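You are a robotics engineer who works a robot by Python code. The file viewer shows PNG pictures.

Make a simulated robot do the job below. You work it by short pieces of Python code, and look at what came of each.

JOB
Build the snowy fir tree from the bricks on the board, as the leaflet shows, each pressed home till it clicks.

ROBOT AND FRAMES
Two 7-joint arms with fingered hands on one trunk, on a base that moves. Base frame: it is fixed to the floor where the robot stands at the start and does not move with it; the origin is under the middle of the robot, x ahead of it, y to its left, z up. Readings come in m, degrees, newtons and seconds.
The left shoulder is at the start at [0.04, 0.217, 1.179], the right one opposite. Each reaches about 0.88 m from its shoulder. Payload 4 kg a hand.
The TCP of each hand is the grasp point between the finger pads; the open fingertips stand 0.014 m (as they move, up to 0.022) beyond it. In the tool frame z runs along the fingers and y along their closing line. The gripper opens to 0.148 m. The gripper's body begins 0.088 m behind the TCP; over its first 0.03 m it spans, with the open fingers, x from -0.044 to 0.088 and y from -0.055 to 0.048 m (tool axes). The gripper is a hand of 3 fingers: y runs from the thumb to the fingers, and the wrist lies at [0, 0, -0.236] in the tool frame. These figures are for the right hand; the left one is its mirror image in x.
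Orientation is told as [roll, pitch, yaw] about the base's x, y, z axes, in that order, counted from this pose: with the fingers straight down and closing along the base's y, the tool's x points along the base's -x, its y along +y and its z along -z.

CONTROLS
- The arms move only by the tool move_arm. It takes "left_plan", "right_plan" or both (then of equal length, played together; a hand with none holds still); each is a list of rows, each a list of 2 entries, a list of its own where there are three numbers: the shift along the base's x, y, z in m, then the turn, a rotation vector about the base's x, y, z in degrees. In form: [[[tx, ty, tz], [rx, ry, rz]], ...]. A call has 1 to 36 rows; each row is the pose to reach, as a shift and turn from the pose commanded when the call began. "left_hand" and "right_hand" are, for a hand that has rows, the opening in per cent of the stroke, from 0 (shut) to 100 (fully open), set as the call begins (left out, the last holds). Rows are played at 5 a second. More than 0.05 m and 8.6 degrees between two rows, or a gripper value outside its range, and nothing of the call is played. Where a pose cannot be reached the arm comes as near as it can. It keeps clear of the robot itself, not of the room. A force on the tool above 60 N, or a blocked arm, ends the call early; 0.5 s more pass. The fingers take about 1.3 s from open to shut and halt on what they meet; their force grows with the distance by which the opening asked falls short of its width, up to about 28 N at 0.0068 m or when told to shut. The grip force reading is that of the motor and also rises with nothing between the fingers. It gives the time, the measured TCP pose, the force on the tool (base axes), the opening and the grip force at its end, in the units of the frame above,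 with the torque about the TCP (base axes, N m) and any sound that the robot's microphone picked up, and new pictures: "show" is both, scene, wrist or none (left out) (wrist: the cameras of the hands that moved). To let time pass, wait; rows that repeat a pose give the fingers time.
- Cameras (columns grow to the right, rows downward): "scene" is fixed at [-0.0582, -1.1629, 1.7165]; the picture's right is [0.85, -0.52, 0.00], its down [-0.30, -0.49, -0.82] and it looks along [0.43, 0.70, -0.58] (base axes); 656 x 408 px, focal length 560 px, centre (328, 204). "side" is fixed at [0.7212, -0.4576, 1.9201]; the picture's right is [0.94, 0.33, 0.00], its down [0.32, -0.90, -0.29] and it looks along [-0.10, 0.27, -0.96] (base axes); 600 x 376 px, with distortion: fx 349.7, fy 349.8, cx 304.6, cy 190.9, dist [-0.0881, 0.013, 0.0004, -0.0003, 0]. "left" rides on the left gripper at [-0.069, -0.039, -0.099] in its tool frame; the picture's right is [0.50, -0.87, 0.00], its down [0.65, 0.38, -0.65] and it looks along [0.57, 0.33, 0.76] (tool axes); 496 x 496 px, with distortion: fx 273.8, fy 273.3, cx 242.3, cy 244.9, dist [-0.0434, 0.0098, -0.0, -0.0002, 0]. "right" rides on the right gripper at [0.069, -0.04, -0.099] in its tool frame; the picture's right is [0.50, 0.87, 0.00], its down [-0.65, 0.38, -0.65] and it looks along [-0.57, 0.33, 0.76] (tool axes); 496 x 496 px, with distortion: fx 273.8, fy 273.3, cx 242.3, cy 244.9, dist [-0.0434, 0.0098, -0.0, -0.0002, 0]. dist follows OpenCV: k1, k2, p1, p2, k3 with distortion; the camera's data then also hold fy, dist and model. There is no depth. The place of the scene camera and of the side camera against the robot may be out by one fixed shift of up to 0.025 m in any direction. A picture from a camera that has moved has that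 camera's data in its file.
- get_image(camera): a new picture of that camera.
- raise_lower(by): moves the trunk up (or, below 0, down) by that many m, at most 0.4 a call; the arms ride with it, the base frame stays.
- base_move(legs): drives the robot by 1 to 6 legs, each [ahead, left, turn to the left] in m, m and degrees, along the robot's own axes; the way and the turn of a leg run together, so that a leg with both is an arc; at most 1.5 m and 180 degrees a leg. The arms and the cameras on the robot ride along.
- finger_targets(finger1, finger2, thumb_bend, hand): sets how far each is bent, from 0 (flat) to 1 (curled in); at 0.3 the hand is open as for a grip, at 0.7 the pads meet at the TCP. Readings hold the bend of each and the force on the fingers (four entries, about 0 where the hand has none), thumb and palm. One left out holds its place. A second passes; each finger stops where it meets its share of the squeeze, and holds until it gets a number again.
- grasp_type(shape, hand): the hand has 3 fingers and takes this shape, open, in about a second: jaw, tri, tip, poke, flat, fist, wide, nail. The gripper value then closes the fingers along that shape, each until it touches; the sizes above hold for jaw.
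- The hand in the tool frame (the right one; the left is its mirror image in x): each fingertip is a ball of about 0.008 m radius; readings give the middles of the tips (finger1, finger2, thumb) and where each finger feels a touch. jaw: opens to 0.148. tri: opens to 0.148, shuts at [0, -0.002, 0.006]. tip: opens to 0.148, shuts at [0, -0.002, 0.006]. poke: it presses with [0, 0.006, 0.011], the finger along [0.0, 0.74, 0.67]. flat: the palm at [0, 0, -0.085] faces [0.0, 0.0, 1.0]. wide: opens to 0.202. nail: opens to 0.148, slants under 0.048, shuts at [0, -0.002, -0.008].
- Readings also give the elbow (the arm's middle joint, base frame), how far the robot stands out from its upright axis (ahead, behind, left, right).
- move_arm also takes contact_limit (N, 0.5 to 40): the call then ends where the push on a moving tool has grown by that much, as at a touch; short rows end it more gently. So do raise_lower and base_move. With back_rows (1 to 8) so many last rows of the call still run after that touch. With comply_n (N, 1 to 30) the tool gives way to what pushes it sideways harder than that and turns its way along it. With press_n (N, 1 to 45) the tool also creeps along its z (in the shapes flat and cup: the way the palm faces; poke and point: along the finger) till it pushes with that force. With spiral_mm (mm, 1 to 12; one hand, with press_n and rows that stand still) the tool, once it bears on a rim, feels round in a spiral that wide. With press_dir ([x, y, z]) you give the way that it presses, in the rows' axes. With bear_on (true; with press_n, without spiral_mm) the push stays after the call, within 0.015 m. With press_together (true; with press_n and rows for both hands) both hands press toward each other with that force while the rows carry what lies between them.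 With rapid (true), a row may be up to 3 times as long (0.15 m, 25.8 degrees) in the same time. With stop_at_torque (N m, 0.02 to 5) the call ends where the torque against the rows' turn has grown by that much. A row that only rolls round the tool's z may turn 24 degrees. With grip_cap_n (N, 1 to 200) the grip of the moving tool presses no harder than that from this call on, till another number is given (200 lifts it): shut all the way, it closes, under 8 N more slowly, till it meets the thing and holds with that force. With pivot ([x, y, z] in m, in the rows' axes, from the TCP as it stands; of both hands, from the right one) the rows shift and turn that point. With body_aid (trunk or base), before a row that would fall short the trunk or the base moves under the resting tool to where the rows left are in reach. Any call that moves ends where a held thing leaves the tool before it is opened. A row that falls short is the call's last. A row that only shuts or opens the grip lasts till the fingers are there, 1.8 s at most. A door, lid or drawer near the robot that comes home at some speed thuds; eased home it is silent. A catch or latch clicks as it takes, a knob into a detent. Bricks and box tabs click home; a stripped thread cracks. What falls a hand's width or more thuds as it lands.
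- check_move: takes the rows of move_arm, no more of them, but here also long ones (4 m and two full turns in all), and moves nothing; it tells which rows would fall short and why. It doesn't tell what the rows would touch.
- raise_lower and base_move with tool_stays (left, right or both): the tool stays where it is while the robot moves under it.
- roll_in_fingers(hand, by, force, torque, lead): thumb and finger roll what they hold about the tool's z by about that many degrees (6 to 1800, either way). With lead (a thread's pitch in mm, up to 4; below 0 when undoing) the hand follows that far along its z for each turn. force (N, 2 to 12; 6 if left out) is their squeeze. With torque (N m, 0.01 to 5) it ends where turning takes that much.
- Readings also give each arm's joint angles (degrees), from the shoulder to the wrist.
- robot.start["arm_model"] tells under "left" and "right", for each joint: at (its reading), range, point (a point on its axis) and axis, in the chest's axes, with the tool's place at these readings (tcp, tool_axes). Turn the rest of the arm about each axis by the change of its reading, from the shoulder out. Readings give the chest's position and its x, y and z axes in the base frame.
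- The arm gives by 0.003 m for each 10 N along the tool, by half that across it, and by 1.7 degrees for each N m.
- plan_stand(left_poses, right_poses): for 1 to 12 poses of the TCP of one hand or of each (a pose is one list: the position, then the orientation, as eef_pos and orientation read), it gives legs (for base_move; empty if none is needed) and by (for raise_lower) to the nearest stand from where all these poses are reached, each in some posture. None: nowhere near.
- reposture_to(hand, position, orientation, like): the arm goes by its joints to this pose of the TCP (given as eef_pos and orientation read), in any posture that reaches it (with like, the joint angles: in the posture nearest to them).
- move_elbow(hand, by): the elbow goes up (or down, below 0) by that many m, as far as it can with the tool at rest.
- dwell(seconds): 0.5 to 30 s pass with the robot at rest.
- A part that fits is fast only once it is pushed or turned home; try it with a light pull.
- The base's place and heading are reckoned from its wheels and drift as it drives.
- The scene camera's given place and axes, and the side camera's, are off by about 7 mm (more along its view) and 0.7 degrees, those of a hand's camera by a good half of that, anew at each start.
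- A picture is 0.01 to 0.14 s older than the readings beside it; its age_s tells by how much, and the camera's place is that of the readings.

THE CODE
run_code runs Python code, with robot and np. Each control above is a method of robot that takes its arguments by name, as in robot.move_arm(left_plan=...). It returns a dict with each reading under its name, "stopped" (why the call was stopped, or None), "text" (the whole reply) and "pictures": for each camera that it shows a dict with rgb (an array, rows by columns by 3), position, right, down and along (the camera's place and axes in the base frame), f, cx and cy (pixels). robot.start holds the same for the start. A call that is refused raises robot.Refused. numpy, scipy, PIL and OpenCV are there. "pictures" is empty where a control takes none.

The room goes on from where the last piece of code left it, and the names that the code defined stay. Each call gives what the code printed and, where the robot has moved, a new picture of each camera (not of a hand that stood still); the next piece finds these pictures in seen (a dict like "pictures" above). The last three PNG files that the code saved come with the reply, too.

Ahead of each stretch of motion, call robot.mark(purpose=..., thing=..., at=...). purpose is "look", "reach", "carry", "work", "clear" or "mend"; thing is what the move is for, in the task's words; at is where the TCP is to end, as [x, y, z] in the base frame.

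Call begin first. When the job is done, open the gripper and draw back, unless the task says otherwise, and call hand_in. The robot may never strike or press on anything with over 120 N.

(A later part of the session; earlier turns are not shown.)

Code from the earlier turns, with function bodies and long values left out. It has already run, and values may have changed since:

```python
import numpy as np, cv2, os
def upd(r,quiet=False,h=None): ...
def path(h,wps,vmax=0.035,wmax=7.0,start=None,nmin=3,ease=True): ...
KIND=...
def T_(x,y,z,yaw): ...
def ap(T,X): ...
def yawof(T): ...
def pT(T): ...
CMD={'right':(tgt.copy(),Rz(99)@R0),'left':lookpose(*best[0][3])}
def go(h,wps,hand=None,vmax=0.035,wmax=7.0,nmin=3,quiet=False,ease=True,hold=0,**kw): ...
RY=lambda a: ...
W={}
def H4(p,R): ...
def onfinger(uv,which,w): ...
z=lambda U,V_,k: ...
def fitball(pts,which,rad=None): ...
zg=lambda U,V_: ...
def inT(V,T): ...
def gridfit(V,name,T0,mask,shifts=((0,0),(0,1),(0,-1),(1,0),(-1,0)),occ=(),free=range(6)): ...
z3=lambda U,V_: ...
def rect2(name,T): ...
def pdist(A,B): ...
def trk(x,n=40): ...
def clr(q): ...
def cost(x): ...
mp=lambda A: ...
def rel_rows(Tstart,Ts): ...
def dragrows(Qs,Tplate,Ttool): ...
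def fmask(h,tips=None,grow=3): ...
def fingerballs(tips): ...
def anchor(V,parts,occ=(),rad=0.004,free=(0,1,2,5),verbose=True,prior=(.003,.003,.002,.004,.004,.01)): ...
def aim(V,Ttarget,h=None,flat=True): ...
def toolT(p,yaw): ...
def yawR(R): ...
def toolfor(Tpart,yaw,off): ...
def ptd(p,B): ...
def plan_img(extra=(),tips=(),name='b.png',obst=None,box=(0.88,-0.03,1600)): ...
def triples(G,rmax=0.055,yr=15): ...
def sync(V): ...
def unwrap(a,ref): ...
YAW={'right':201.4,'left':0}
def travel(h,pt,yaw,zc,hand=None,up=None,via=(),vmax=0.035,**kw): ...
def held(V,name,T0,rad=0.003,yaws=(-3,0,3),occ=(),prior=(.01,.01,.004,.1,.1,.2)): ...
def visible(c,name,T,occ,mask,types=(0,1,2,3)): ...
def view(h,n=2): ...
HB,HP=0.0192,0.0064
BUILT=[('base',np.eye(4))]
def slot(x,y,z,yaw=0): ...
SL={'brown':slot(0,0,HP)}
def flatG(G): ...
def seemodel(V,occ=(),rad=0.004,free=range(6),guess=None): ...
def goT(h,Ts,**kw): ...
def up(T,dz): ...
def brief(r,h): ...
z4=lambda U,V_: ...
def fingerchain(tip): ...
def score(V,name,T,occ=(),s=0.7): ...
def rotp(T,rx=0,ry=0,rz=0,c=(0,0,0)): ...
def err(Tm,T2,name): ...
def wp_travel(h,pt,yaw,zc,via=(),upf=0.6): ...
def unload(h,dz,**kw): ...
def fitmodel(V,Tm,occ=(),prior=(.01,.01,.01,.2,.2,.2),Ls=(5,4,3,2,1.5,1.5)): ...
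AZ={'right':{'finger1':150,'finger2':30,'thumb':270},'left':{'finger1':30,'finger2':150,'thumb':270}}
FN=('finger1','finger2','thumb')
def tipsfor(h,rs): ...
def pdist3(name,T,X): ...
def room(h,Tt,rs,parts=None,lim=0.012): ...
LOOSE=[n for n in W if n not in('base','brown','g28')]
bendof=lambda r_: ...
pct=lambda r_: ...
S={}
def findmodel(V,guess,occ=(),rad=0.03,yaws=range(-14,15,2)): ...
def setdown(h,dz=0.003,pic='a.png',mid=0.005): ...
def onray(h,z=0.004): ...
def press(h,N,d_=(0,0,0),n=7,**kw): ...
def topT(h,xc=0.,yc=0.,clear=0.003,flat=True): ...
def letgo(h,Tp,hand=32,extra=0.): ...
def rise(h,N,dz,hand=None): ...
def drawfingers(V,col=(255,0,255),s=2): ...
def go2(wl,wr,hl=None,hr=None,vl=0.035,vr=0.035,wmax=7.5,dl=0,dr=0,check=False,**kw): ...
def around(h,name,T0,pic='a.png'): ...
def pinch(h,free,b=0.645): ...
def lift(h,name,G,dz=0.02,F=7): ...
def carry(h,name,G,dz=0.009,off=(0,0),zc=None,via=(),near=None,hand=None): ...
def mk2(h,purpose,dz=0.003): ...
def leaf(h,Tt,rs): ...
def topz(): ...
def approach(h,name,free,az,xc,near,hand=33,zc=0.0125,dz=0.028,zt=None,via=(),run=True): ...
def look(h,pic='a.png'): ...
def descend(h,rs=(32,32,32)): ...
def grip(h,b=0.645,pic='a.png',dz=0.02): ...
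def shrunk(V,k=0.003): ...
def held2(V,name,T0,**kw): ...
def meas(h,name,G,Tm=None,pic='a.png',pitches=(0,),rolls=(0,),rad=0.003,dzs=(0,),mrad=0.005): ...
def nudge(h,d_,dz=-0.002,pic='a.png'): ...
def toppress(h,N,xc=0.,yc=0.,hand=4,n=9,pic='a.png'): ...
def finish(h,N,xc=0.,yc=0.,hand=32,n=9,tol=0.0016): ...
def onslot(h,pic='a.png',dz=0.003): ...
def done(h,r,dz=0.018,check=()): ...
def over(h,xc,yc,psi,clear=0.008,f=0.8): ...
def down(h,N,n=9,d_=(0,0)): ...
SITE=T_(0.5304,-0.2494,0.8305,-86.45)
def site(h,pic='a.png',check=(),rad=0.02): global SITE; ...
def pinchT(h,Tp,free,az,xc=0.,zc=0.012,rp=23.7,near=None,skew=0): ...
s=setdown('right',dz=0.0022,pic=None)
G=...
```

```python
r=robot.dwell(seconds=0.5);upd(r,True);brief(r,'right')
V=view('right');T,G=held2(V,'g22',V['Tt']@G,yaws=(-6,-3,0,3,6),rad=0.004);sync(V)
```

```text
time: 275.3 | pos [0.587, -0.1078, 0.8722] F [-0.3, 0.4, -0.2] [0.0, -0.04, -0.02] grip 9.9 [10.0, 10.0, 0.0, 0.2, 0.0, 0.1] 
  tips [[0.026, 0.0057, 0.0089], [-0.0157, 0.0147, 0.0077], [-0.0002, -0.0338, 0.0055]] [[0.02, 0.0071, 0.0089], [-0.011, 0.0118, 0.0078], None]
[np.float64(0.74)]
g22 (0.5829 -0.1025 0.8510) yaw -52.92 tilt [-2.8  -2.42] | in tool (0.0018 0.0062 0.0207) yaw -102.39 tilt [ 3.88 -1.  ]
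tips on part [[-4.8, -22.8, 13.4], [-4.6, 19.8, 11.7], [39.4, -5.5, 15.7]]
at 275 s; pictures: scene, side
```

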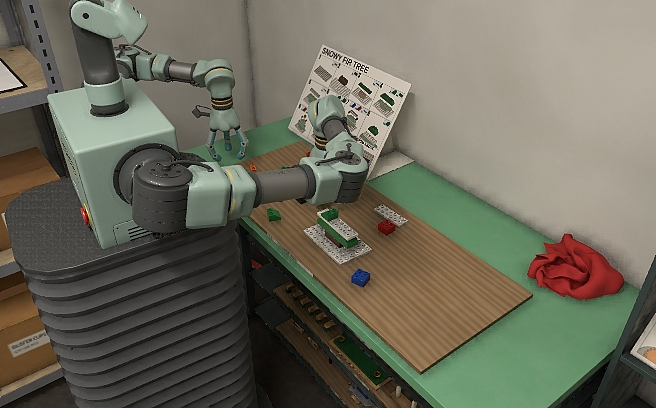

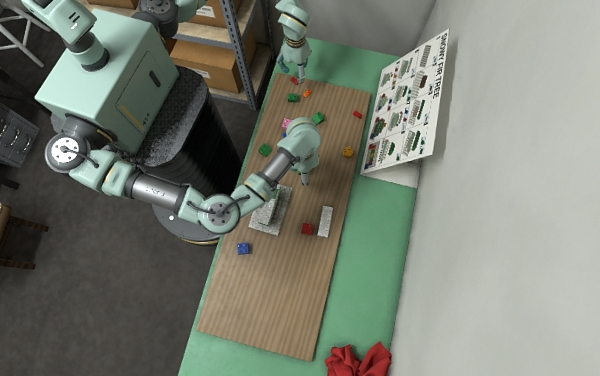

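```python
r=carry('right','g22',G,dz=0.009,off=(0.006,0))
s=meas('right','g22',G,mrad=0.006,rad=0.004)
```

```text
11 rows, yaw 25 -> -9 zc 0.944 every row is in reach
time: 278.0 | pos [0.5322, -0.2628, 0.9169] F [0.7, -1.6, -0.7] None grip 9.8 [9.9, 9.9, 0.1, 0.1, 0.0, 0.0] 
  tips [[0.026, 0.0057, 0.0089], [-0.0157, 0.0147, 0.0077], [-0.0002, -0.0338, 0.0055]] [[0.0206, 0.0066, 0.0088], [-0.0102, 0.013, 0.0084], None]
fit base n 920 / 971 med 0.27 d mm [-0.13  0.42  0.49] deg [-0.19  0.16  0.01] sd [0.03 0.03 0.08 0.87 0.93 0.5 ]
model (0.5282 -0.2508 0.8310) yaw -86.72 tilt [0.16 0.19]
[np.float64(0.73)]
g22 (0.5277 -0.2572 0.8972) yaw -86.75 tilt [-0.22 -0.12] | in tool (0.0018 0.0063 0.0207) yaw -102.50 tilt [ 3.87 -1.2 ]
tips on part [[-4.8, -22.9, 13.4], [-4.5, 19.8, 11.6], [39.5, -5.6, 15.9]]
off slot (0.0066 -0.0011 0.0086) yaw -0.03 tilt [ 0.29 -0.4 ]
at 278 s; pictures: scene, right, side, a.png
```

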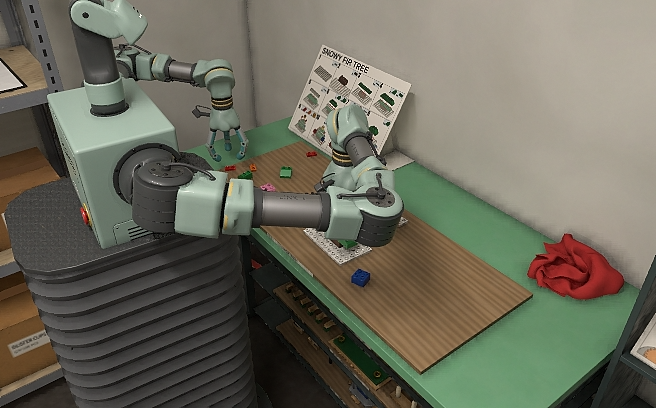

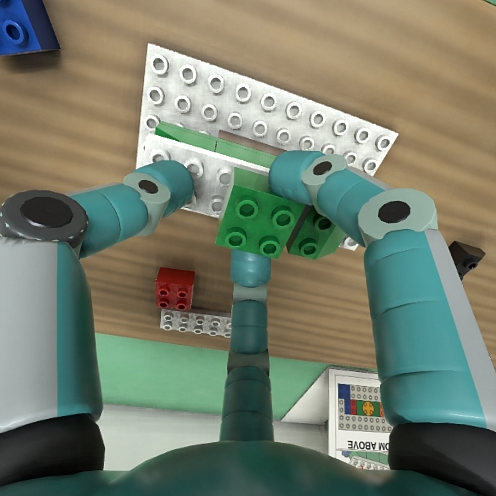

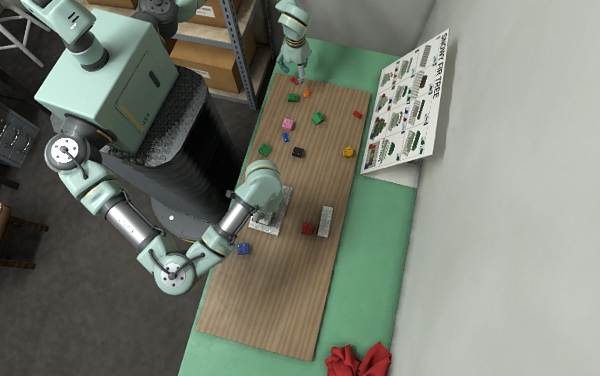

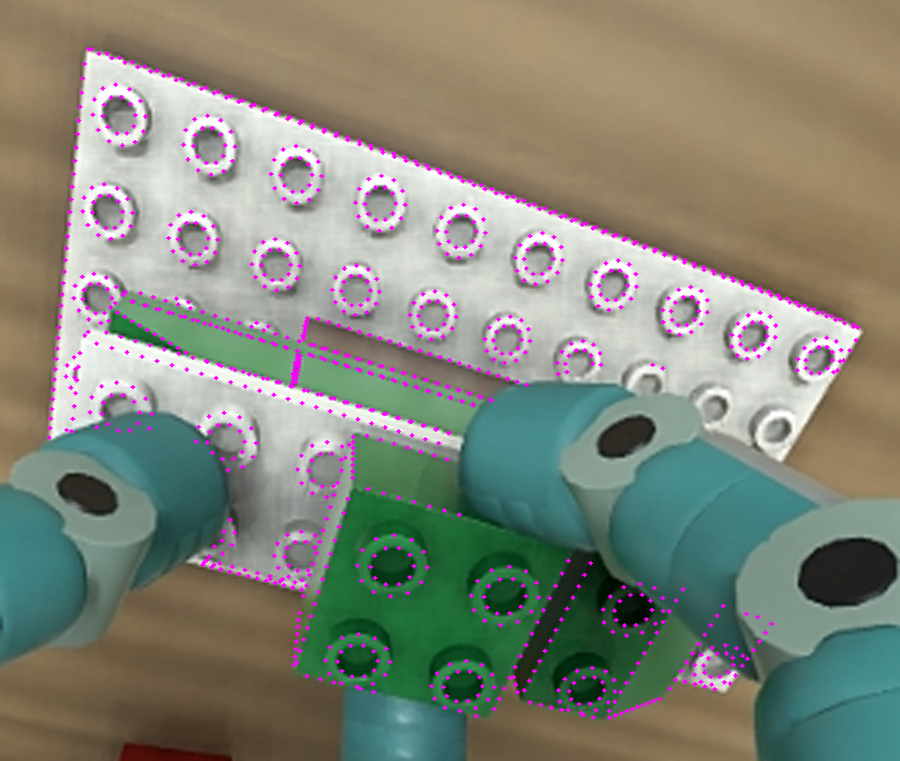

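```python
def topT(h,xc=0.,yc=0.,clear=0.003,psi=None):
    s=S[h];Ts=s['Tm']@SL[s['name']];t=KIND[s['name']][0];H=(HP if t=='p' else HB)+0.004+0.004
    y=yawR(s['V']['Tt'][:3,:3]);y0=yawof(Ts)-AZ[h][S[h+'g']['free']]
    return H4(ap(Ts,np.array([[xc,yc,H+0.014+clear]]))[0],RY(unwrap(y0,y) if abs(unwrap(y0,y)-y)<25 else y))
mk2('right','carry');s=setdown('right',dz=0.0022,pic=None)
if np.hypot(*s['E'][:2,3])<0.0013:
    r=finish('right',18,-0.001,hand=43);done('right',r)
```

```text
time: 279.6 | pos [0.5337, -0.2564, 0.9122] F [-1.1, -0.1, 3.5] None grip 10.1 [10.6, 10.5, 0.0, 0.0, 0.1, 0.1] 
  tips [[0.026, 0.0057, 0.0089], [-0.0159, 0.013, 0.0066], [-0.0002, -0.0338, 0.0055]] [[0.0216, 0.0071, 0.0078], [-0.0113, 0.012, 0.007], None]
fit base n 954 / 992 med 0.26 d mm [-0.56 -0.07  0.48] deg [0.16 0.05 0.14] sd [0.03 0.03 0.07 0.8  0.86 0.45]
model (0.5292 -0.2512 0.8315) yaw -86.58 tilt [0.21 0.04]
[np.float64(0.72)]
g22 (0.5295 -0.2512 0.8926) yaw -86.72 tilt [0.18 1.3 ] | in tool (0.0020 0.0058 0.0202) yaw -102.32 tilt [ 3.92 -0.18]
tips on part [[-4.9, -22.7, 13.0], [-3.0, 19.9, 12.4], [39.4, -5.3, 14.7]]
off slot (0.0001 -0.0000 0.0035) yaw -0.15 tilt [-1.26  0.04]
time: 282.3 | pos [0.5309, -0.2486, 0.9347] F [-0.3, -0.3, -0.1] None grip 0.1 [0.0, 0.0, 0.0, 0.0, 0.0, 0.1] 
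  tips [[0.0349, 0.0197, 0.0061], [-0.0357, 0.0196, 0.0059], [-0.0003, -0.0401, 0.006]] 
fit base n 1249 / 1327 med 0.24 d mm [-0.35 -0.1  -0.2 ] deg [ 0.06  0.01 -0.11] sd [0.03 0.02 0.06 0.67 0.71 0.41]
model (0.5299 -0.2503 0.8313) yaw -86.69 tilt [ 0.22 -0.02]
[np.float64(0.76)]
g22 (0.5303 -0.2503 0.8920) yaw -86.72 tilt [0.4  1.04] | in tool (0.0002 -0.0013 0.0430) yaw -89.95 tilt [-0.39  1.26]
tips on part [[-20.1, -35.0, 37.1], [-20.1, 35.6, 37.8], [39.6, 0.3, 36.1]]
off slot (-0.0000 0.0001 0.0031) yaw -0.03 tilt [-1.05  0.24]
time: 283.5 | pos [0.5317, -0.2492, 0.9357] F [-0.1, 0.0, 0.0] None grip 0.1 [0.0, 0.0, 0.1, 0.0, 0.0, 0.0] 
  tips [[0.009, 0.0055, 0.004], [-0.0089, 0.0044, 0.0036], [-0.0003, -0.0099, 0.004]] 
time: 286.0 | heard: click | pos [0.5326, -0.2486, 0.9251] F [-1.7, -2.7, 19.0] [-0.7, -1.46, 14.82] grip 3.7 [0.0, 0.0, 0.1, 0.0, 18.2, 0.0] 
  tips [[0.0072, 0.0038, 0.0039], [-0.0068, 0.0041, 0.0037], [0.0002, -0.007, 0.0033]] [None, None, [-0.0029, -0.0063, 0.0119]]
time: 287.3 | stopped in row 4 (right hand): the held thing left the tool; the commanded pose is now the measured one | pos [0.5297, -0.2498, 0.9344] F [0.3, -0.6, 1.2] None grip 0.1 [0.1, 0.0, 0.0, 0.0, 0.0, 0.0] 
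  tips [[0.0096, 0.0046, 0.0061], [-0.0097, 0.0053, 0.006], [-0.0002, -0.0096, 0.0062]] 
fit base n 1318 / 1415 med 0.23 d mm [-0.27 -0.29  0.59] deg [-0.03  0.26  0.02] sd [0.03 0.02 0.07 0.57 0.69 0.39]
model (0.5304 -0.2503 0.8311) yaw -86.71 tilt [0.26 0.03]
score 0.78
g22 dz mm 0.05 score 0.69
at 287 s; pictures: scene, right, side, a.png
```

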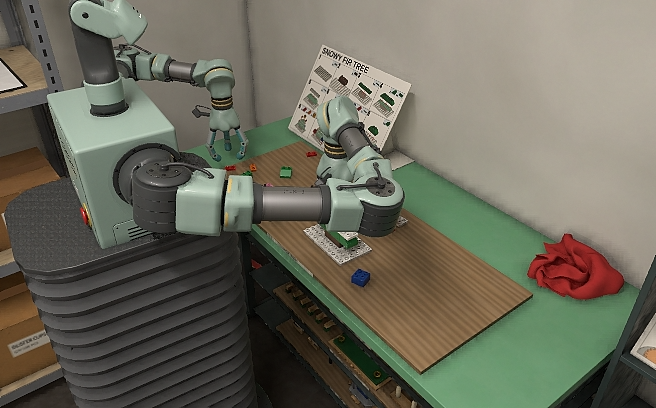

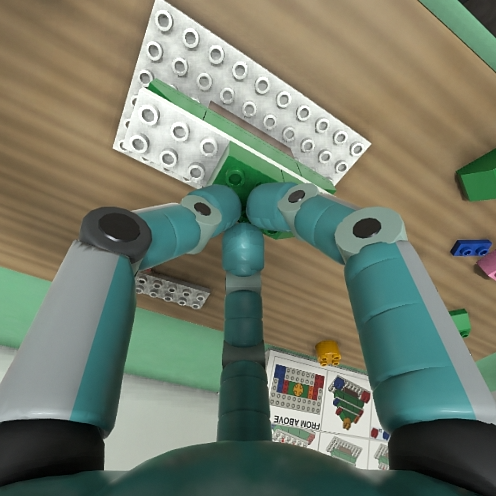

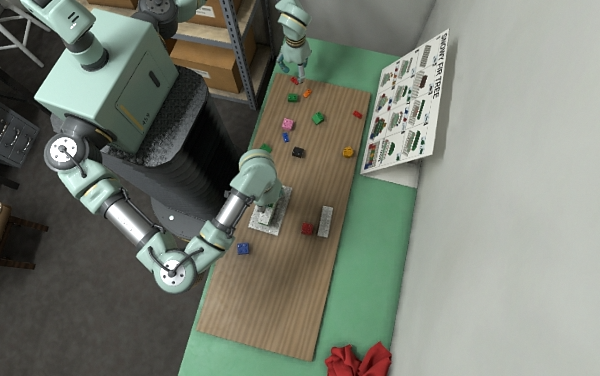

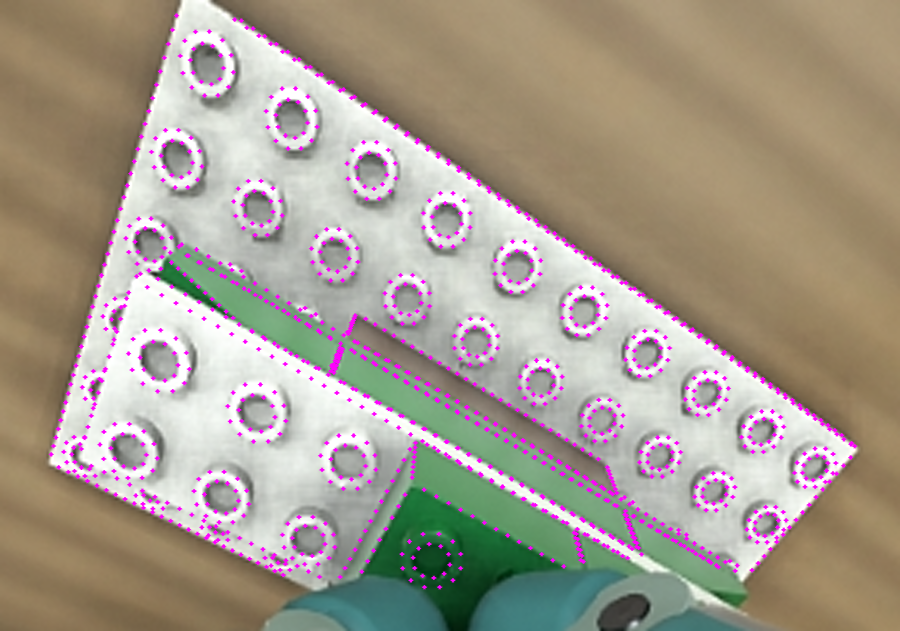

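```python
YAW['right']=unwrap(yawR(CMD['right'][1]),YAW['right'])
T=approach('right','slopeD','thumb',0,-0.003,74,hand=33,zc=0.0128)
if S['rightg']['sc']>0.5:
    r=descend('right');G=grip('right',b=0.64)
```

```text
14 rows, yaw 3 -> 74 every row is in reach
time: 290.6 | pos [0.4507, -0.0775, 0.8764] F [0.0, 0.2, 0.5] None grip 0.1 [0.1, 0.0, 0.0, 0.0, 0.0, 0.0] 
  tips [[0.0282, 0.0154, 0.0065], [-0.0278, 0.0155, 0.0059], [0.0004, -0.0329, 0.0064]] 
fit slopeD n 104 / 131 med 0.45 d mm [ 0.27 -0.23  0.  ] deg [ 0.    0.   -0.98] sd [0.08 0.08 5.49]
fit slopeD n 99 / 131 med 0.09 d mm [ 0.82 -1.09  2.44] deg [0.   0.   0.75] sd [0.08 0.18 0.3  4.22]
(0.4432 -0.0753 0.8323) yaw -15.76 tilt [-0.08  0.08] (0.0011 0.0095 0.0455) yaw -89.75 tilt [-0.17  0.06] score 0.62
time: 291.9 | pos [0.4505, -0.0794, 0.8495] F [0.7, 0.5, -0.1] None grip 0.2 [0.1, 0.0, 0.0, 0.0, 0.0, 0.0] 
  tips [[0.0282, 0.0154, 0.0065], [-0.0278, 0.0155, 0.0059], [0.0004, -0.0329, 0.0064]] 
fit slopeD n 107 / 145 med 0.13 d mm [-0.04  0.7  -0.98] deg [0.   0.   0.09] sd [0.07 0.14 0.21 3.48]
(0.4430 -0.0762 0.8313) yaw -15.67 tilt [-0.08  0.08] (-0.0003 0.0085 0.0197) yaw -89.79 tilt [-0.2   0.08] 0.63
[[-6.8, -28.5, 13.1], [-7.1, 27.5, 13.9], [41.4, -0.5, 13.3]]
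time: 293.1 | pos [0.4504, -0.0793, 0.8492] F [1.0, 0.2, 1.3] [-0.17, 0.1, 0.87] grip 14.5 [14.3, 14.3, 0.0, 0.0, 0.0, 0.0] 
  tips [[0.021, 0.0102, 0.0077], [-0.0209, 0.0101, 0.0072], [0.0004, -0.0329, 0.0064]] [[0.0159, 0.01, 0.008], [-0.0162, 0.0103, 0.0066], None]
[0.62, 0.61, 0.57]
[np.float64(0.62), np.float64(0.62)]
slopeD (0.4477 -0.0761 0.8316) yaw -16.12 tilt [-0.4  -1.15] | in tool (-0.0016 0.0038 0.0192) yaw -89.35 tilt [1.1  0.07]
tips on part [[-6.1, -22.4, 11.9], [-6.5, 19.5, 11.6], [36.7, -1.3, 12.8]]
time: 294.3 | pos [0.451, -0.0787, 0.8705] F [-0.2, -0.6, 0.2] None grip 14.5 [14.6, 14.6, 0.0, 0.0, 0.1, 0.1] 
  tips [[0.0208, 0.0118, 0.0075], [-0.0208, 0.0116, 0.0066], [0.0004, -0.0329, 0.0064]] [[0.0157, 0.0118, 0.0082], [-0.0163, 0.0122, 0.0081], None]
[np.float64(0.63), np.float64(0.63), np.float64(0.63)]
slopeD (0.4453 -0.0763 0.8510) yaw -14.10 tilt [ 0.94 -0.82] | in tool (-0.0011 0.0067 0.0190) yaw -91.43 tilt [ 0.47 -1.14]
tips on part [[-5.9, -21.7, 11.6], [-4.7, 19.9, 12.1], [39.3, -2.4, 13.4]]
at 294 s; pictures: scene, right, side, a.png
```

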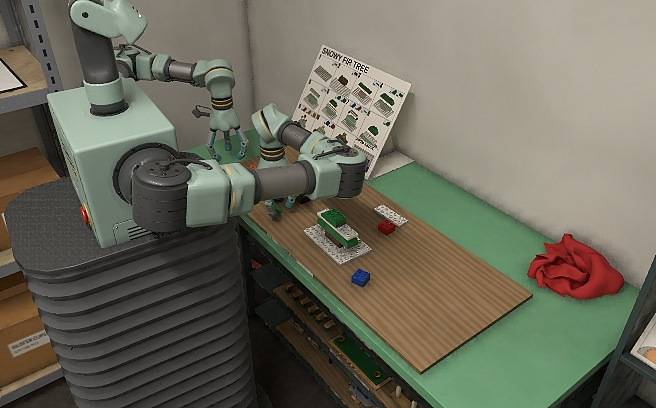

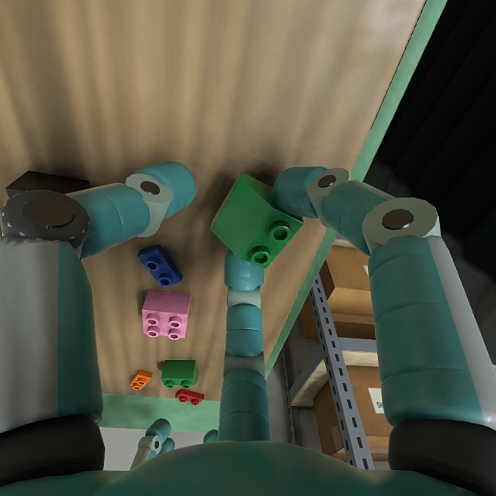

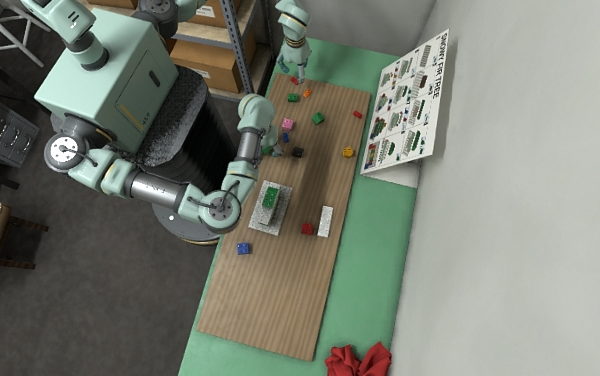

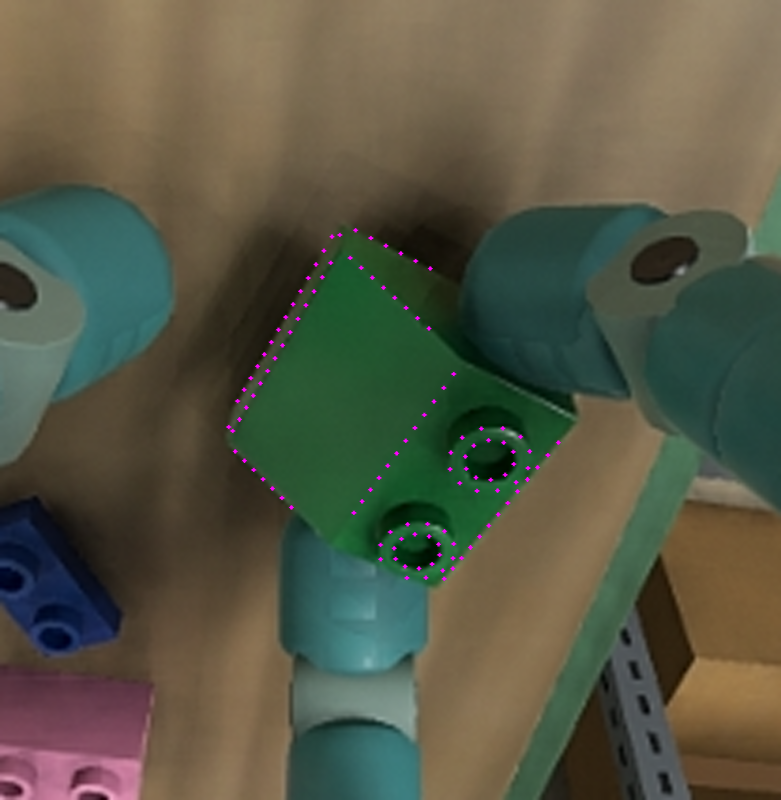

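```python
r=carry('right','slopeD',G,dz=0.009,off=(0.006,0))
s=meas('right','slopeD',G,mrad=0.006,rad=0.004)
```

```text
15 rows, yaw 74 -> 2 zc 0.942 every row is in reach
time: 297.8 | pos [0.5298, -0.2953, 0.916] F [0.5, 0.2, -0.6] None grip 14.8 [14.6, 14.5, 0.0, 0.0, 0.0, 0.1] 
  tips [[0.0208, 0.0118, 0.0075], [-0.0208, 0.0116, 0.0066], [0.0004, -0.0329, 0.0064]] [[0.0154, 0.0125, 0.0084], [-0.0166, 0.0118, 0.0077], None]
fit base n 984 / 1046 med 0.24 d mm [-0.39  0.15  0.69] deg [-0.11  0.09  0.02] sd [0.03 0.03 0.07 0.85 0.91 0.54]
model (0.5299 -0.2492 0.8312) yaw -86.69 tilt [0.09 0.11]
[np.float64(0.65)]
slopeD (0.5303 -0.2872 0.8972) yaw -86.88 tilt [ 0.29 -0.13] | in tool (-0.0010 0.0068 0.0189) yaw -91.76 tilt [ 0.17 -1.36]
tips on part [[-6.0, -21.6, 11.3], [-4.5, 20.0, 12.1], [39.3, -2.6, 13.4]]
off slot (0.0061 -0.0019 0.0084) yaw -0.19 tilt [0.25 0.19]
at 298 s; pictures: scene, right, side, a.png
```

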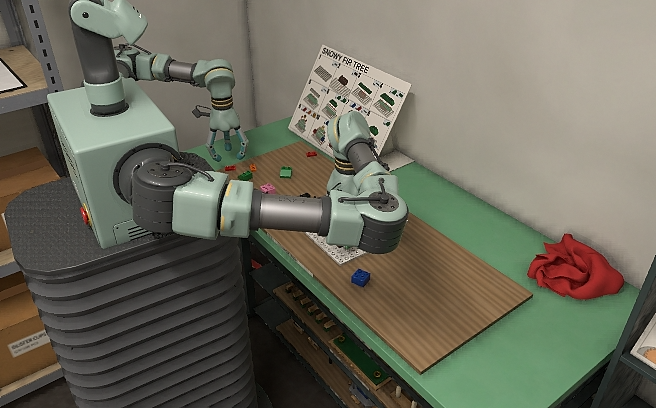

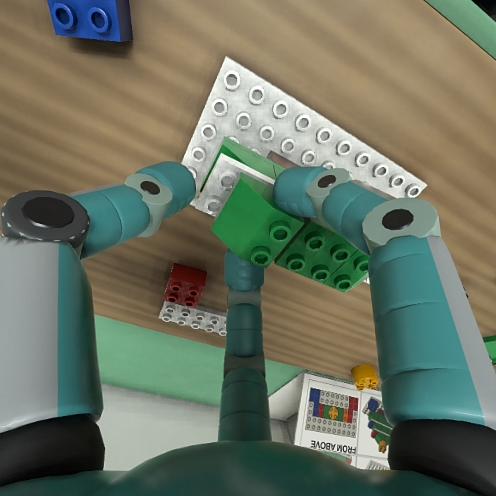

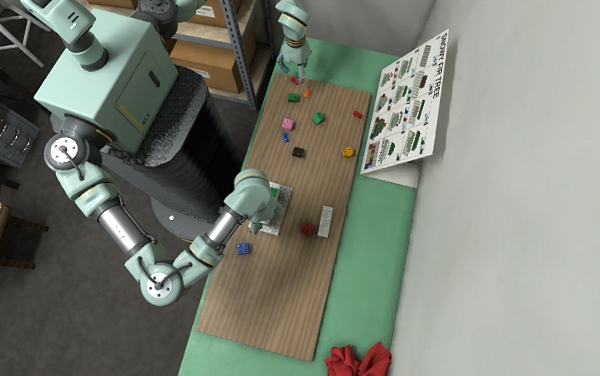

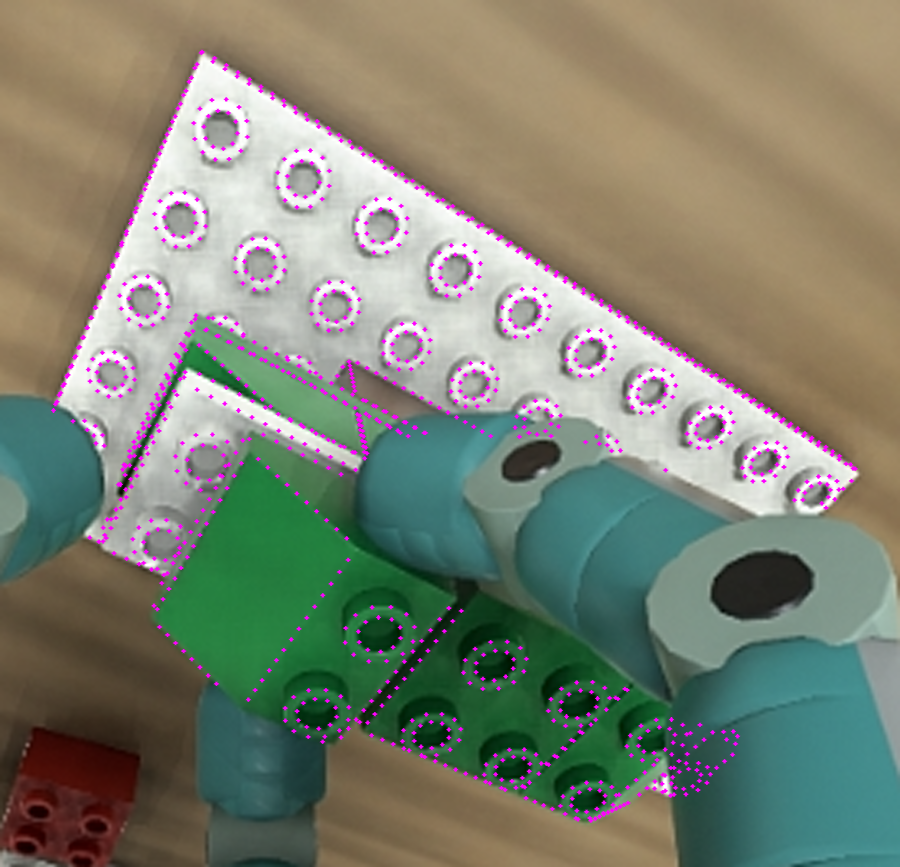

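```python
mk2('right','carry');s=setdown('right',dz=0.0022,pic=None)
if np.hypot(*s['E'][:2,3])<0.0013:
    mk2('right','work',0);r=press('right',15,n=5)
    s=meas('right','slopeD',s['G'],Tm=s['Tm'],dzs=(0,0.003,0.006))
```

```text
time: 299.2 | pos [0.5326, -0.288, 0.9104] F [0.6, -1.0, 3.7] None grip 14.8 [14.8, 15.2, 0.0, 0.1, 0.1, 0.0] 
  tips [[0.0209, 0.0115, 0.0078], [-0.0208, 0.0116, 0.0066], [0.0004, -0.0329, 0.0064]] [[0.0156, 0.0117, 0.0085], [-0.0162, 0.0125, 0.0067], None]
fit base n 963 / 1028 med 0.24 d mm [-0.16  0.46 -0.83] deg [0.   0.03 0.54] sd [0.03 0.03 0.06 0.78 0.84 0.5 ]
model (0.5306 -0.2508 0.8304) yaw -86.15 tilt [0.12 0.11]
[np.float64(0.68)]
slopeD (0.5335 -0.2823 0.8923) yaw -86.24 tilt [0.65 0.  ] | in tool (-0.0011 0.0067 0.0187) yaw -91.79 tilt [-0.25 -1.28]
tips on part [[-5.7, -21.8, 10.7], [-4.6, 19.8, 12.1], [39.2, -2.7, 13.2]]
off slot (-0.0003 0.0006 0.0043) yaw -0.10 tilt [0.14 0.52]
time: 300.6 | pos [0.533, -0.2868, 0.9059] F [-0.4, 1.3, 8.9] [-0.5, 0.5, 7.12] grip 13.5 [14.4, 13.2, 0.0, 0.1, 0.0, 0.0] 
  tips [[0.0206, 0.0089, 0.0055], [-0.022, 0.0091, 0.0058], [0.0004, -0.0329, 0.0064]] [[0.0158, 0.0089, 0.0058], [-0.016, 0.0091, 0.0067], None]
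fit base n 898 / 945 med 0.25 d mm [-0.3   0.14  0.91] deg [0.06 0.1  0.22] sd [0.04 0.03 0.06 0.84 0.82 0.58]
model (0.5299 -0.2519 0.8313) yaw -86.92 tilt [0.22 0.05]
[np.float64(0.65), np.float64(0.65), np.float64(0.65)]
slopeD (0.5318 -0.2839 0.8918) yaw -87.08 tilt [1.65 1.54] | in tool (-0.0008 0.0038 0.0141) yaw -90.86 tilt [-1.28  0.35]
tips on part [[-5.3, -21.6, 8.2], [-4.9, 21.0, 8.8], [36.7, -2.0, 7.5]]
off slot (0.0001 -0.0000 0.0029) yaw -0.16 tilt [-1.42  1.51]
at 301 s; pictures: scene, right, side, a.png
```

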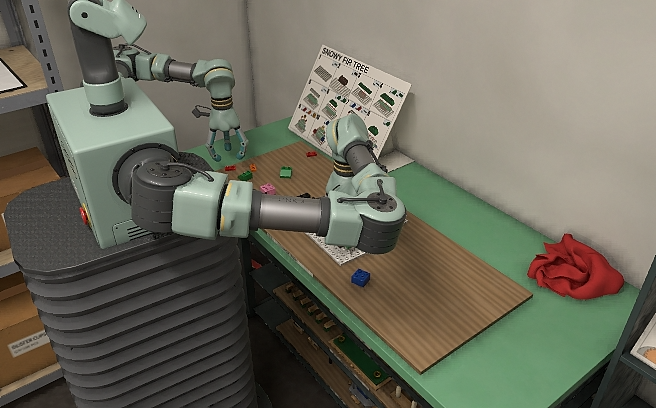

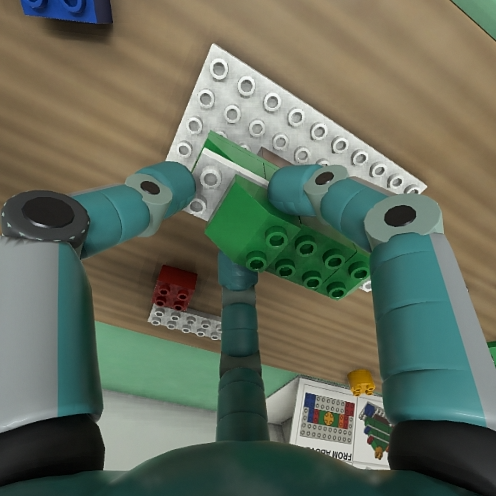

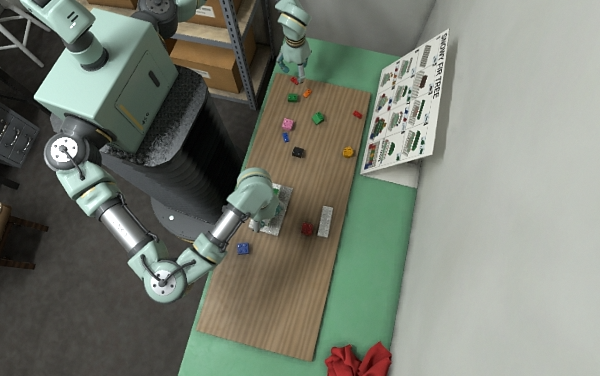

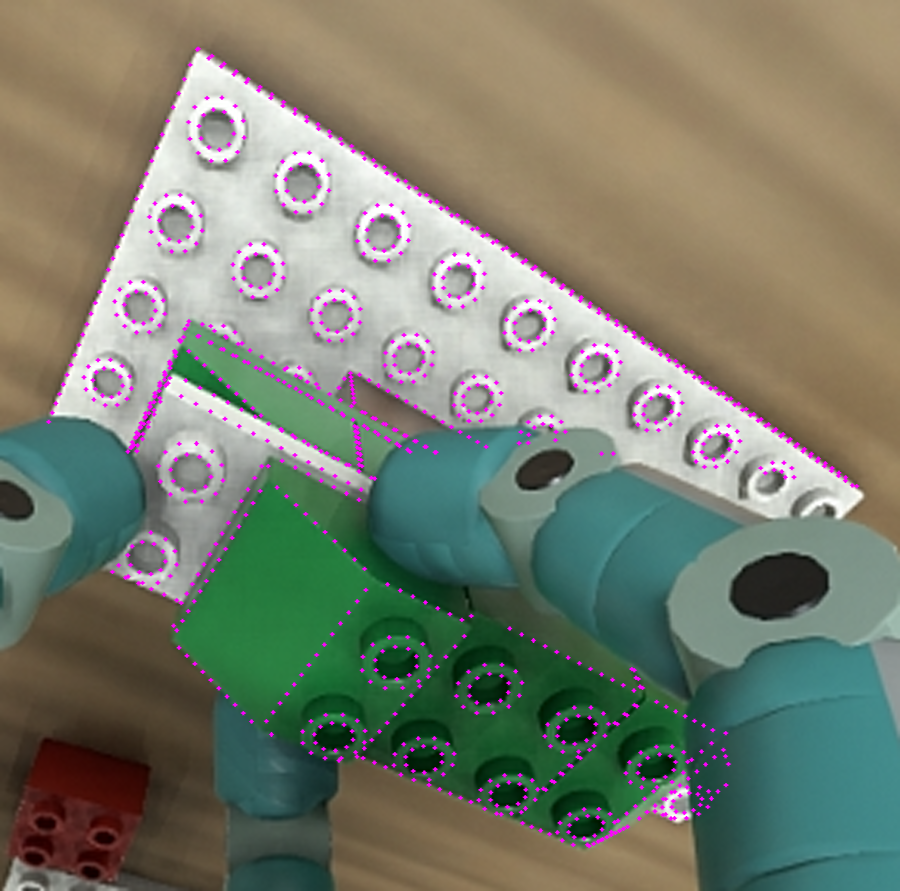

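```python
CMD['right']=(CMD['right'][0]-[0,0,0.0035],CMD['right'][1])
r=finish('right',18,-0.0025,hand=35);done('right',r)
```

```text
time: 303.0 | pos [0.5335, -0.2812, 0.9356] F [0.5, -0.6, 0.0] None grip 0.1 [0.0, 0.1, 0.1, 0.1, 0.0, 0.1] 
  tips [[0.0298, 0.0183, 0.0063], [-0.0296, 0.0169, 0.0059], [-0.0007, -0.0337, 0.0059]] 
fit base n 1140 / 1220 med 0.24 d mm [ 0.58  0.54 -1.34] deg [-0.12 -0.03  0.18] sd [0.03 0.03 0.07 0.76 0.8  0.48]
model (0.5307 -0.2502 0.8299) yaw -86.74 tilt [0.19 0.17]
[np.float64(0.68)]
slopeD (0.5327 -0.2821 0.8902) yaw -86.77 tilt [1.8  1.97] | in tool (-0.0011 -0.0010 0.0450) yaw -90.48 tilt [-1.97  1.39]
tips on part [[-18.6, -32.1, 38.0], [-16.7, 27.3, 40.4], [33.7, -2.0, 38.2]]
off slot (0.0001 0.0000 0.0026) yaw -0.04 tilt [-1.71  1.71]
time: 304.2 | pos [0.5344, -0.2809, 0.9359] F [-1.0, 1.0, -0.5] None grip 8.2 [0.1, 0.0, 0.0, 0.1, 0.0, 0.1] 
  tips [[0.0053, 0.0029, 0.0026], [-0.0066, 0.0022, 0.0017], [0.0002, -0.0073, 0.003]] 
time: 306.7 | heard: click | pos [0.5339, -0.2816, 0.9271] F [0.0, -2.9, 19.2] [-0.31, -1.67, 15.5] grip 0.0 [9.1, 13.0, 0.0, 0.0, 0.0, 0.0] 
  tips [[0.0067, 0.0039, 0.0044], [-0.0069, 0.0049, 0.005], [-0.0004, -0.0111, 0.0057]] [[0.0058, 0.0032, 0.0129], [-0.006, 0.0035, 0.0128], None]
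time: 308.0 | pos [0.5332, -0.2803, 0.9448] F [-1.2, 0.3, 0.0] None grip 0.0 [0.0, 0.0, 0.0, 0.0, 0.0, 0.1] 
  tips [[0.0109, 0.0069, 0.0067], [-0.0096, 0.0049, 0.0058], [-0.0004, -0.0111, 0.0057]] 
fit base n 1339 / 1437 med 0.22 d mm [-0.26 -0.76  0.54] deg [-0.14  0.26 -0.32] sd [0.03 0.03 0.09 0.71 0.7  0.42]
model (0.5305 -0.2506 0.8310) yaw -87.02 tilt [0.26 0.14]
score 0.79
slopeD dz mm -0.27 score 0.54
at 308 s; pictures: scene, right, side, a.png
```

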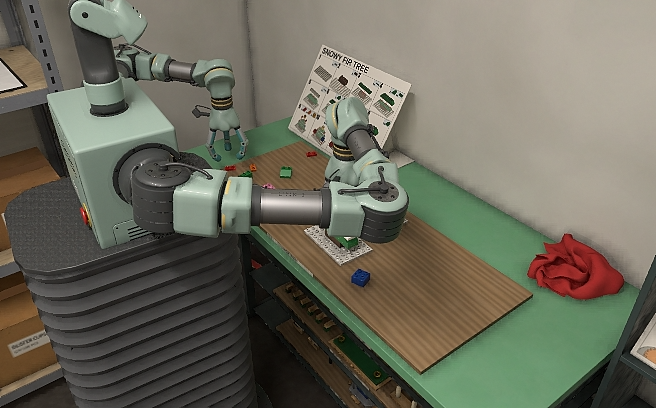

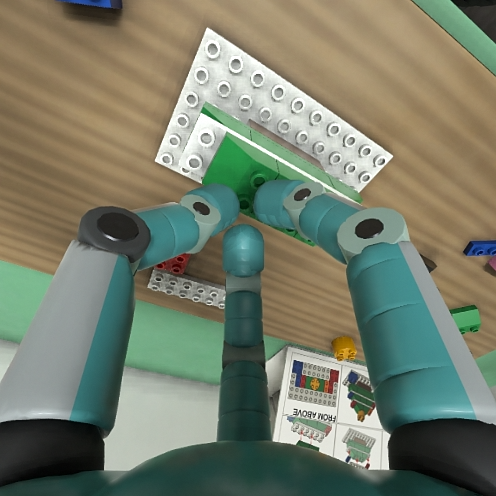

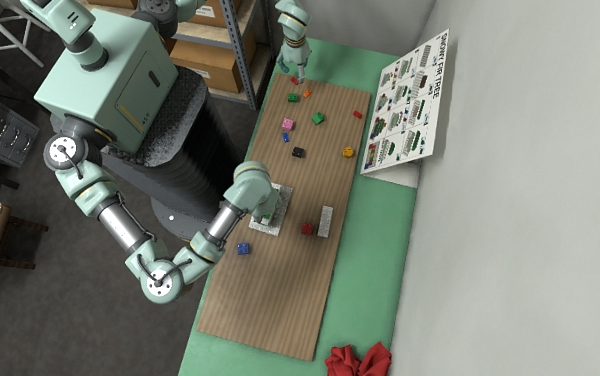

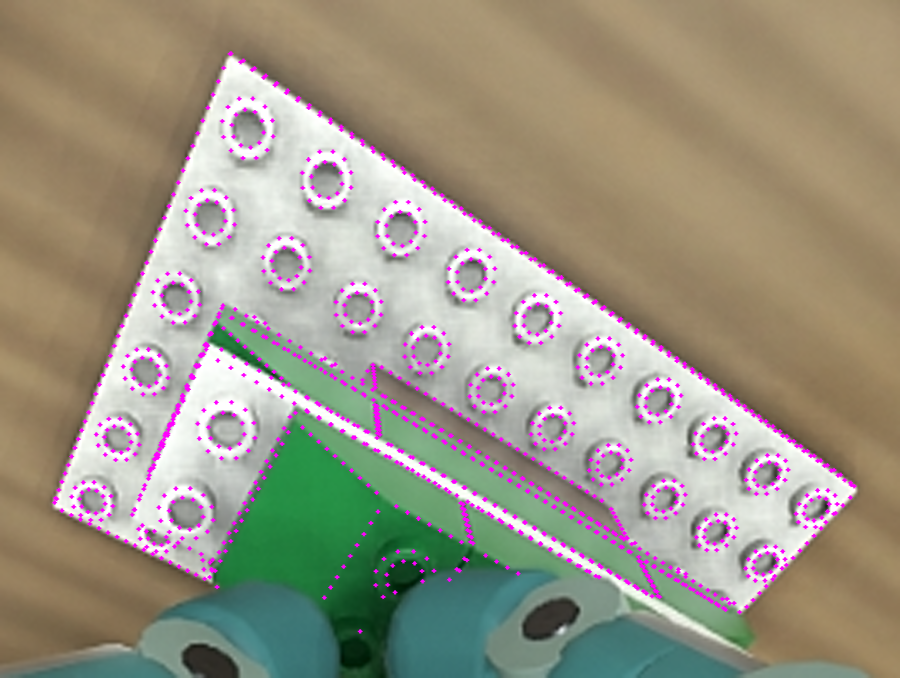

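```python
SL.update({'blue12':slot(56,0,3*HP+2*HB,0),'red12a':slot(-56,0,3*HP+2*HB,180),'orange':slot(-40,0,4*HP+3*HB,180),'red12b':slot(40,0,4*HP+3*HB,0)})
def roomN(h,Tt,rs,parts=None,lim=0.012):
    parts=parts or ([(n,W[n]) for n in LOOSE]+[(n,SITE@t) for n,t in BUILT]);out=[]
    for f,t in zip(FN,tipsfor(h,rs)-[0,0,0.0145]):
        B=fingerballs([t]);X=ap(Tt,np.array([b[0] for b in B]));rr=np.array([b[1] for b in B])-0.001
        for n,T in parts:
            ds=(pdist3(n,T,X)-rr).min()
            if ds<lim: out.append((f,n,round(float(ds)*1e3,1)))
    return out
def nailT(h,Tp,free,y0=0.0105,z=0.0012,near=None,az=0):
    a=yawof(Tp)+az;psi=unwrap(a-AZ[h][free],YAW[h] if near is None else near);u=np.array([np.cos(np.radians(a)),np.sin(np.radians(a)),0])
    return H4(Tp[:3,3]+u*y0+[0,0,z],RY(psi)),psi
for az_ in(0,180):
    Tq,psi=nailT('right',W['blue12'],'thumb',near=100,az=az_);print(az_,psi,roomN('right',Tq,(29,29,29)))
Tq,psi=nailT('right',up(SITE@SL['blue12'],0.003),'thumb',near=0);print(psi,roomN('right',Tq,(26,26,9),[(n,SITE@t) for n,t in BUILT]),roomN('right',Tq,(33,33,33),[(n,SITE@t) for n,t in BUILT]))
for n in('red12a','red12b','orange'):
  for az_ in(0,180):
    Tq,psi=nailT('left',W[n],'thumb',near=100,az=az_);print(n,az_,round(psi),roomN('left',Tq,(29,29,29)),leaf('left',Tq,(45,45,45)))
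```

```text
0 124.18818519034551 [('finger1', 'blue12', 1.1), ('finger2', 'pink', -4.3), ('finger2', 'blue12', 1.1)]
180 -55.81181480965449 [('finger1', 'pink', -18.4), ('finger1', 'blue12', 1.1), ('finger2', 'blue12', 1.1), ('finger2', 'black', -3.0)]
2.9751008928773217 [('finger1', 'slopeB', 8.4), ('finger1', 'w28', 3.0), ('finger1', 'slopeD', 0.3), ('finger2', 'slopeB', 8.4), ('finger2', 'w28', 3.0), ('finger2', 'slopeD', 0.3), ('thumb', 'w28', 6.8)] [('finger1', 'slopeB', 11.8), ('finger1', 'w28', 7.5), ('finger1', 'slopeD', 4.6), ('finger2', 'slopeB', 11.8), ('finger2', 'w28', 7.5), ('finger2', 'slopeD', 4.6)]
red12a 0 159 [('finger1', 'red12a', 1.1), ('finger2', 'red12a', 1.1), ('finger2', 'orange', 6.9), ('finger2', 'slopeA', 10.8)] 223.2
red12a 180 -21 [('finger1', 'red12a', 1.1), ('finger1', 'orange', 8.3), ('finger2', 'red12a', 1.1), ('thumb', 'slopeA', 8.3)] 213.8
red12b 0 165 [('finger1', 'red12b', 1.1), ('finger2', 'red12b', 1.1)] 11.6
red12b 180 -15 [('finger1', 'red12b', 1.1), ('finger2', 'red12b', 1.1)] 4.4
orange 0 252 [('finger1', 'orange', 1.1), ('finger1', 'slopeA', 11.5), ('finger2', 'orange', 1.1), ('thumb', 'red12a', -3.5)] 178.0
orange 180 72 [('finger1', 'orange', 1.1), ('finger2', 'orange', 1.1), ('finger2', 'slopeA', -13.2)] 157.2
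at 308 s; pictures: none, as the robot has not moved
```

```python
print(pT(np.linalg.inv(W['blue12'])@W['pink']))
for sk in(0,6,10,14,18):
    for y0 in(0.0095,0.011,0.0125):
        Tq,psi=nailT('right',W['blue12']@T_(0,0,0,sk),'thumb',y0=y0,near=100)
        tp=ap(np.linalg.inv(W['blue12'])@Tq,tipsfor('right',(25.7,25.7,25.7)))*1e3
        print(sk,y0,[(a[-1],b,c) for a,b,c in roomN('right',Tq,(29,29,29))],tp[:2,:2].round(1).tolist())
```

```text
(0.0179 0.0418 0.0000) yaw -30.75 tilt [ 0. -0.]
0 0.0095 [('1', 'blue12', 1.1), ('2', 'pink', -3.4), ('2', 'blue12', 1.1)] [[-3.4, -22.2], [-3.4, 22.3]]
0 0.011 [('1', 'blue12', 1.1), ('2', 'pink', -4.7), ('2', 'blue12', 1.1)] [[-1.9, -22.2], [-1.9, 22.3]]
0 0.0125 [('1', 'blue12', 1.1), ('2', 'pink', -6.2), ('2', 'blue12', 1.1)] [[-0.4, -22.2], [-0.4, 22.3]]
6 0.0095 [('1', 'blue12', 1.6), ('2', 'pink', 0.1), ('2', 'blue12', 0.4)] [[-1.0, -22.5], [-5.7, 21.8]]
6 0.011 [('1', 'blue12', 1.4), ('2', 'pink', -1.3), ('2', 'blue12', 0.5)] [[0.5, -22.3], [-4.2, 22.0]]
6 0.0125 [('1', 'blue12', 1.3), ('2', 'pink', -2.6), ('2', 'blue12', 0.7)] [[2.0, -22.2], [-2.7, 22.1]]
10 0.0095 [('1', 'blue12', 1.7), ('2', 'pink', 2.3), ('2', 'blue12', -0.0), ('b', 'pink', 11.2)] [[0.6, -22.5], [-7.2, 21.3]]
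10 0.011 [('1', 'blue12', 1.5), ('2', 'pink', 1.0), ('2', 'blue12', -0.0)] [[2.0, -22.2], [-5.7, 21.6]]
10 0.0125 [('1', 'blue12', 1.2), ('2', 'pink', -0.4), ('2', 'blue12', 0.2)] [[3.5, -22.0], [-4.2, 21.9]]
14 0.0095 [('1', 'blue12', 1.7), ('2', 'pink', 4.5), ('2', 'blue12', -0.2), ('b', 'pink', 9.1)] [[2.1, -22.4], [-8.6, 20.8]]
14 0.011 [('1', 'blue12', 1.4), ('1', 'black', 11.3), ('2', 'pink', 3.1), ('2', 'blue12', -0.4), ('b', 'pink', 10.2)] [[3.6, -22.0], [-7.2, 21.2]]
14 0.0125 [('1', 'blue12', 1.0), ('1', 'black', 10.2), ('2', 'pink', 1.8), ('2', 'blue12', -0.3), ('b', 'pink', 11.2)] [[5.0, -21.7], [-5.7, 21.5]]
18 0.0095 [('1', 'blue12', 1.6), ('1', 'black', 9.5), ('2', 'pink', 6.6), ('2', 'blue12', -0.1), ('b', 'pink', 7.1)] [[3.7, -22.2], [-10.1, 20.1]]
18 0.011 [('1', 'blue12', 1.2), ('1', 'black', 8.5), ('2', 'pink', 5.2), ('2', 'blue12', -0.5), ('b', 'pink', 8.0)] [[5.1, -21.7], [-8.6, 20.6]]
18 0.0125 [('1', 'blue12', 0.7), ('1', 'black', 7.5), ('2', 'pink', 3.9), ('2', 'blue12', -0.6), ('b', 'pink', 9.0)] [[6.5, -21.3], [-7.2, 21.1]]
at 308 s; pictures: none, as the robot has not moved
```

```python
YAW['right']=unwrap(yawR(CMD['right'][1]),YAW['right'])
Tq,psi=nailT('right',W['blue12']@T_(0,0,0,7),'thumb',y0=0.0105,near=100)
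robot.mark(purpose='reach',thing='blue 1x2 plate',at=[float(x) for x in Tq[:3,3]])
r=robot.grasp_type(shape='nail',hand='right');upd(r,True)
wps=wp_travel('right',up(Tq,0.033)[:3,3],psi,CMD['right'][0][2])
rows=path('right',wps,0.035,7.0,start=CMD['right']);print(len(rows),robot.check_move(right_plan=rows)['text'])
r=go('right',wps,hand=28,quiet=True);YAW['right']=psi;brief(r,'right')
S['rightg']=dict(name='blue12',free='thumb',psi=psi)
T=look('right')
```

```text
22 every row is in reach
right fingertips at the last pose, as now bent (base frame): [[0.514, -0.081, 0.857], [0.422, 0.024, 0.858], [0.56, 0.053, 0.858]]
time: 313.8 | pos [0.4986, -0.001, 0.864] F [-0.1, 0.4, 0.3] None grip 0.1 [0.1, 0.0, 0.1, 0.0, 0.0, 0.0] 
  tips [[0.0247, 0.0147, -0.0083], [-0.025, 0.0139, -0.0074], [0.0007, -0.029, -0.0081]] 
fit blue12 n 88 / 108 med 0.13 d mm [-0.07  0.28  0.  ] deg [ 0.    0.   -0.11] sd [0.06 0.06 5.38]
fit blue12 n 88 / 108 med 0.11 d mm [0.6  0.22 0.55] deg [ 0.    0.   -0.01] sd [0.29 0.08 0.47 5.32]
(0.4906 -0.0077 0.8304) yaw 34.07 tilt [-0.08  0.08] (-0.0026 0.0126 0.0341) yaw -82.71 tilt [-0.21 -0.02] score 0.69
at 314 s; pictures: scene, right, side, a.png
```

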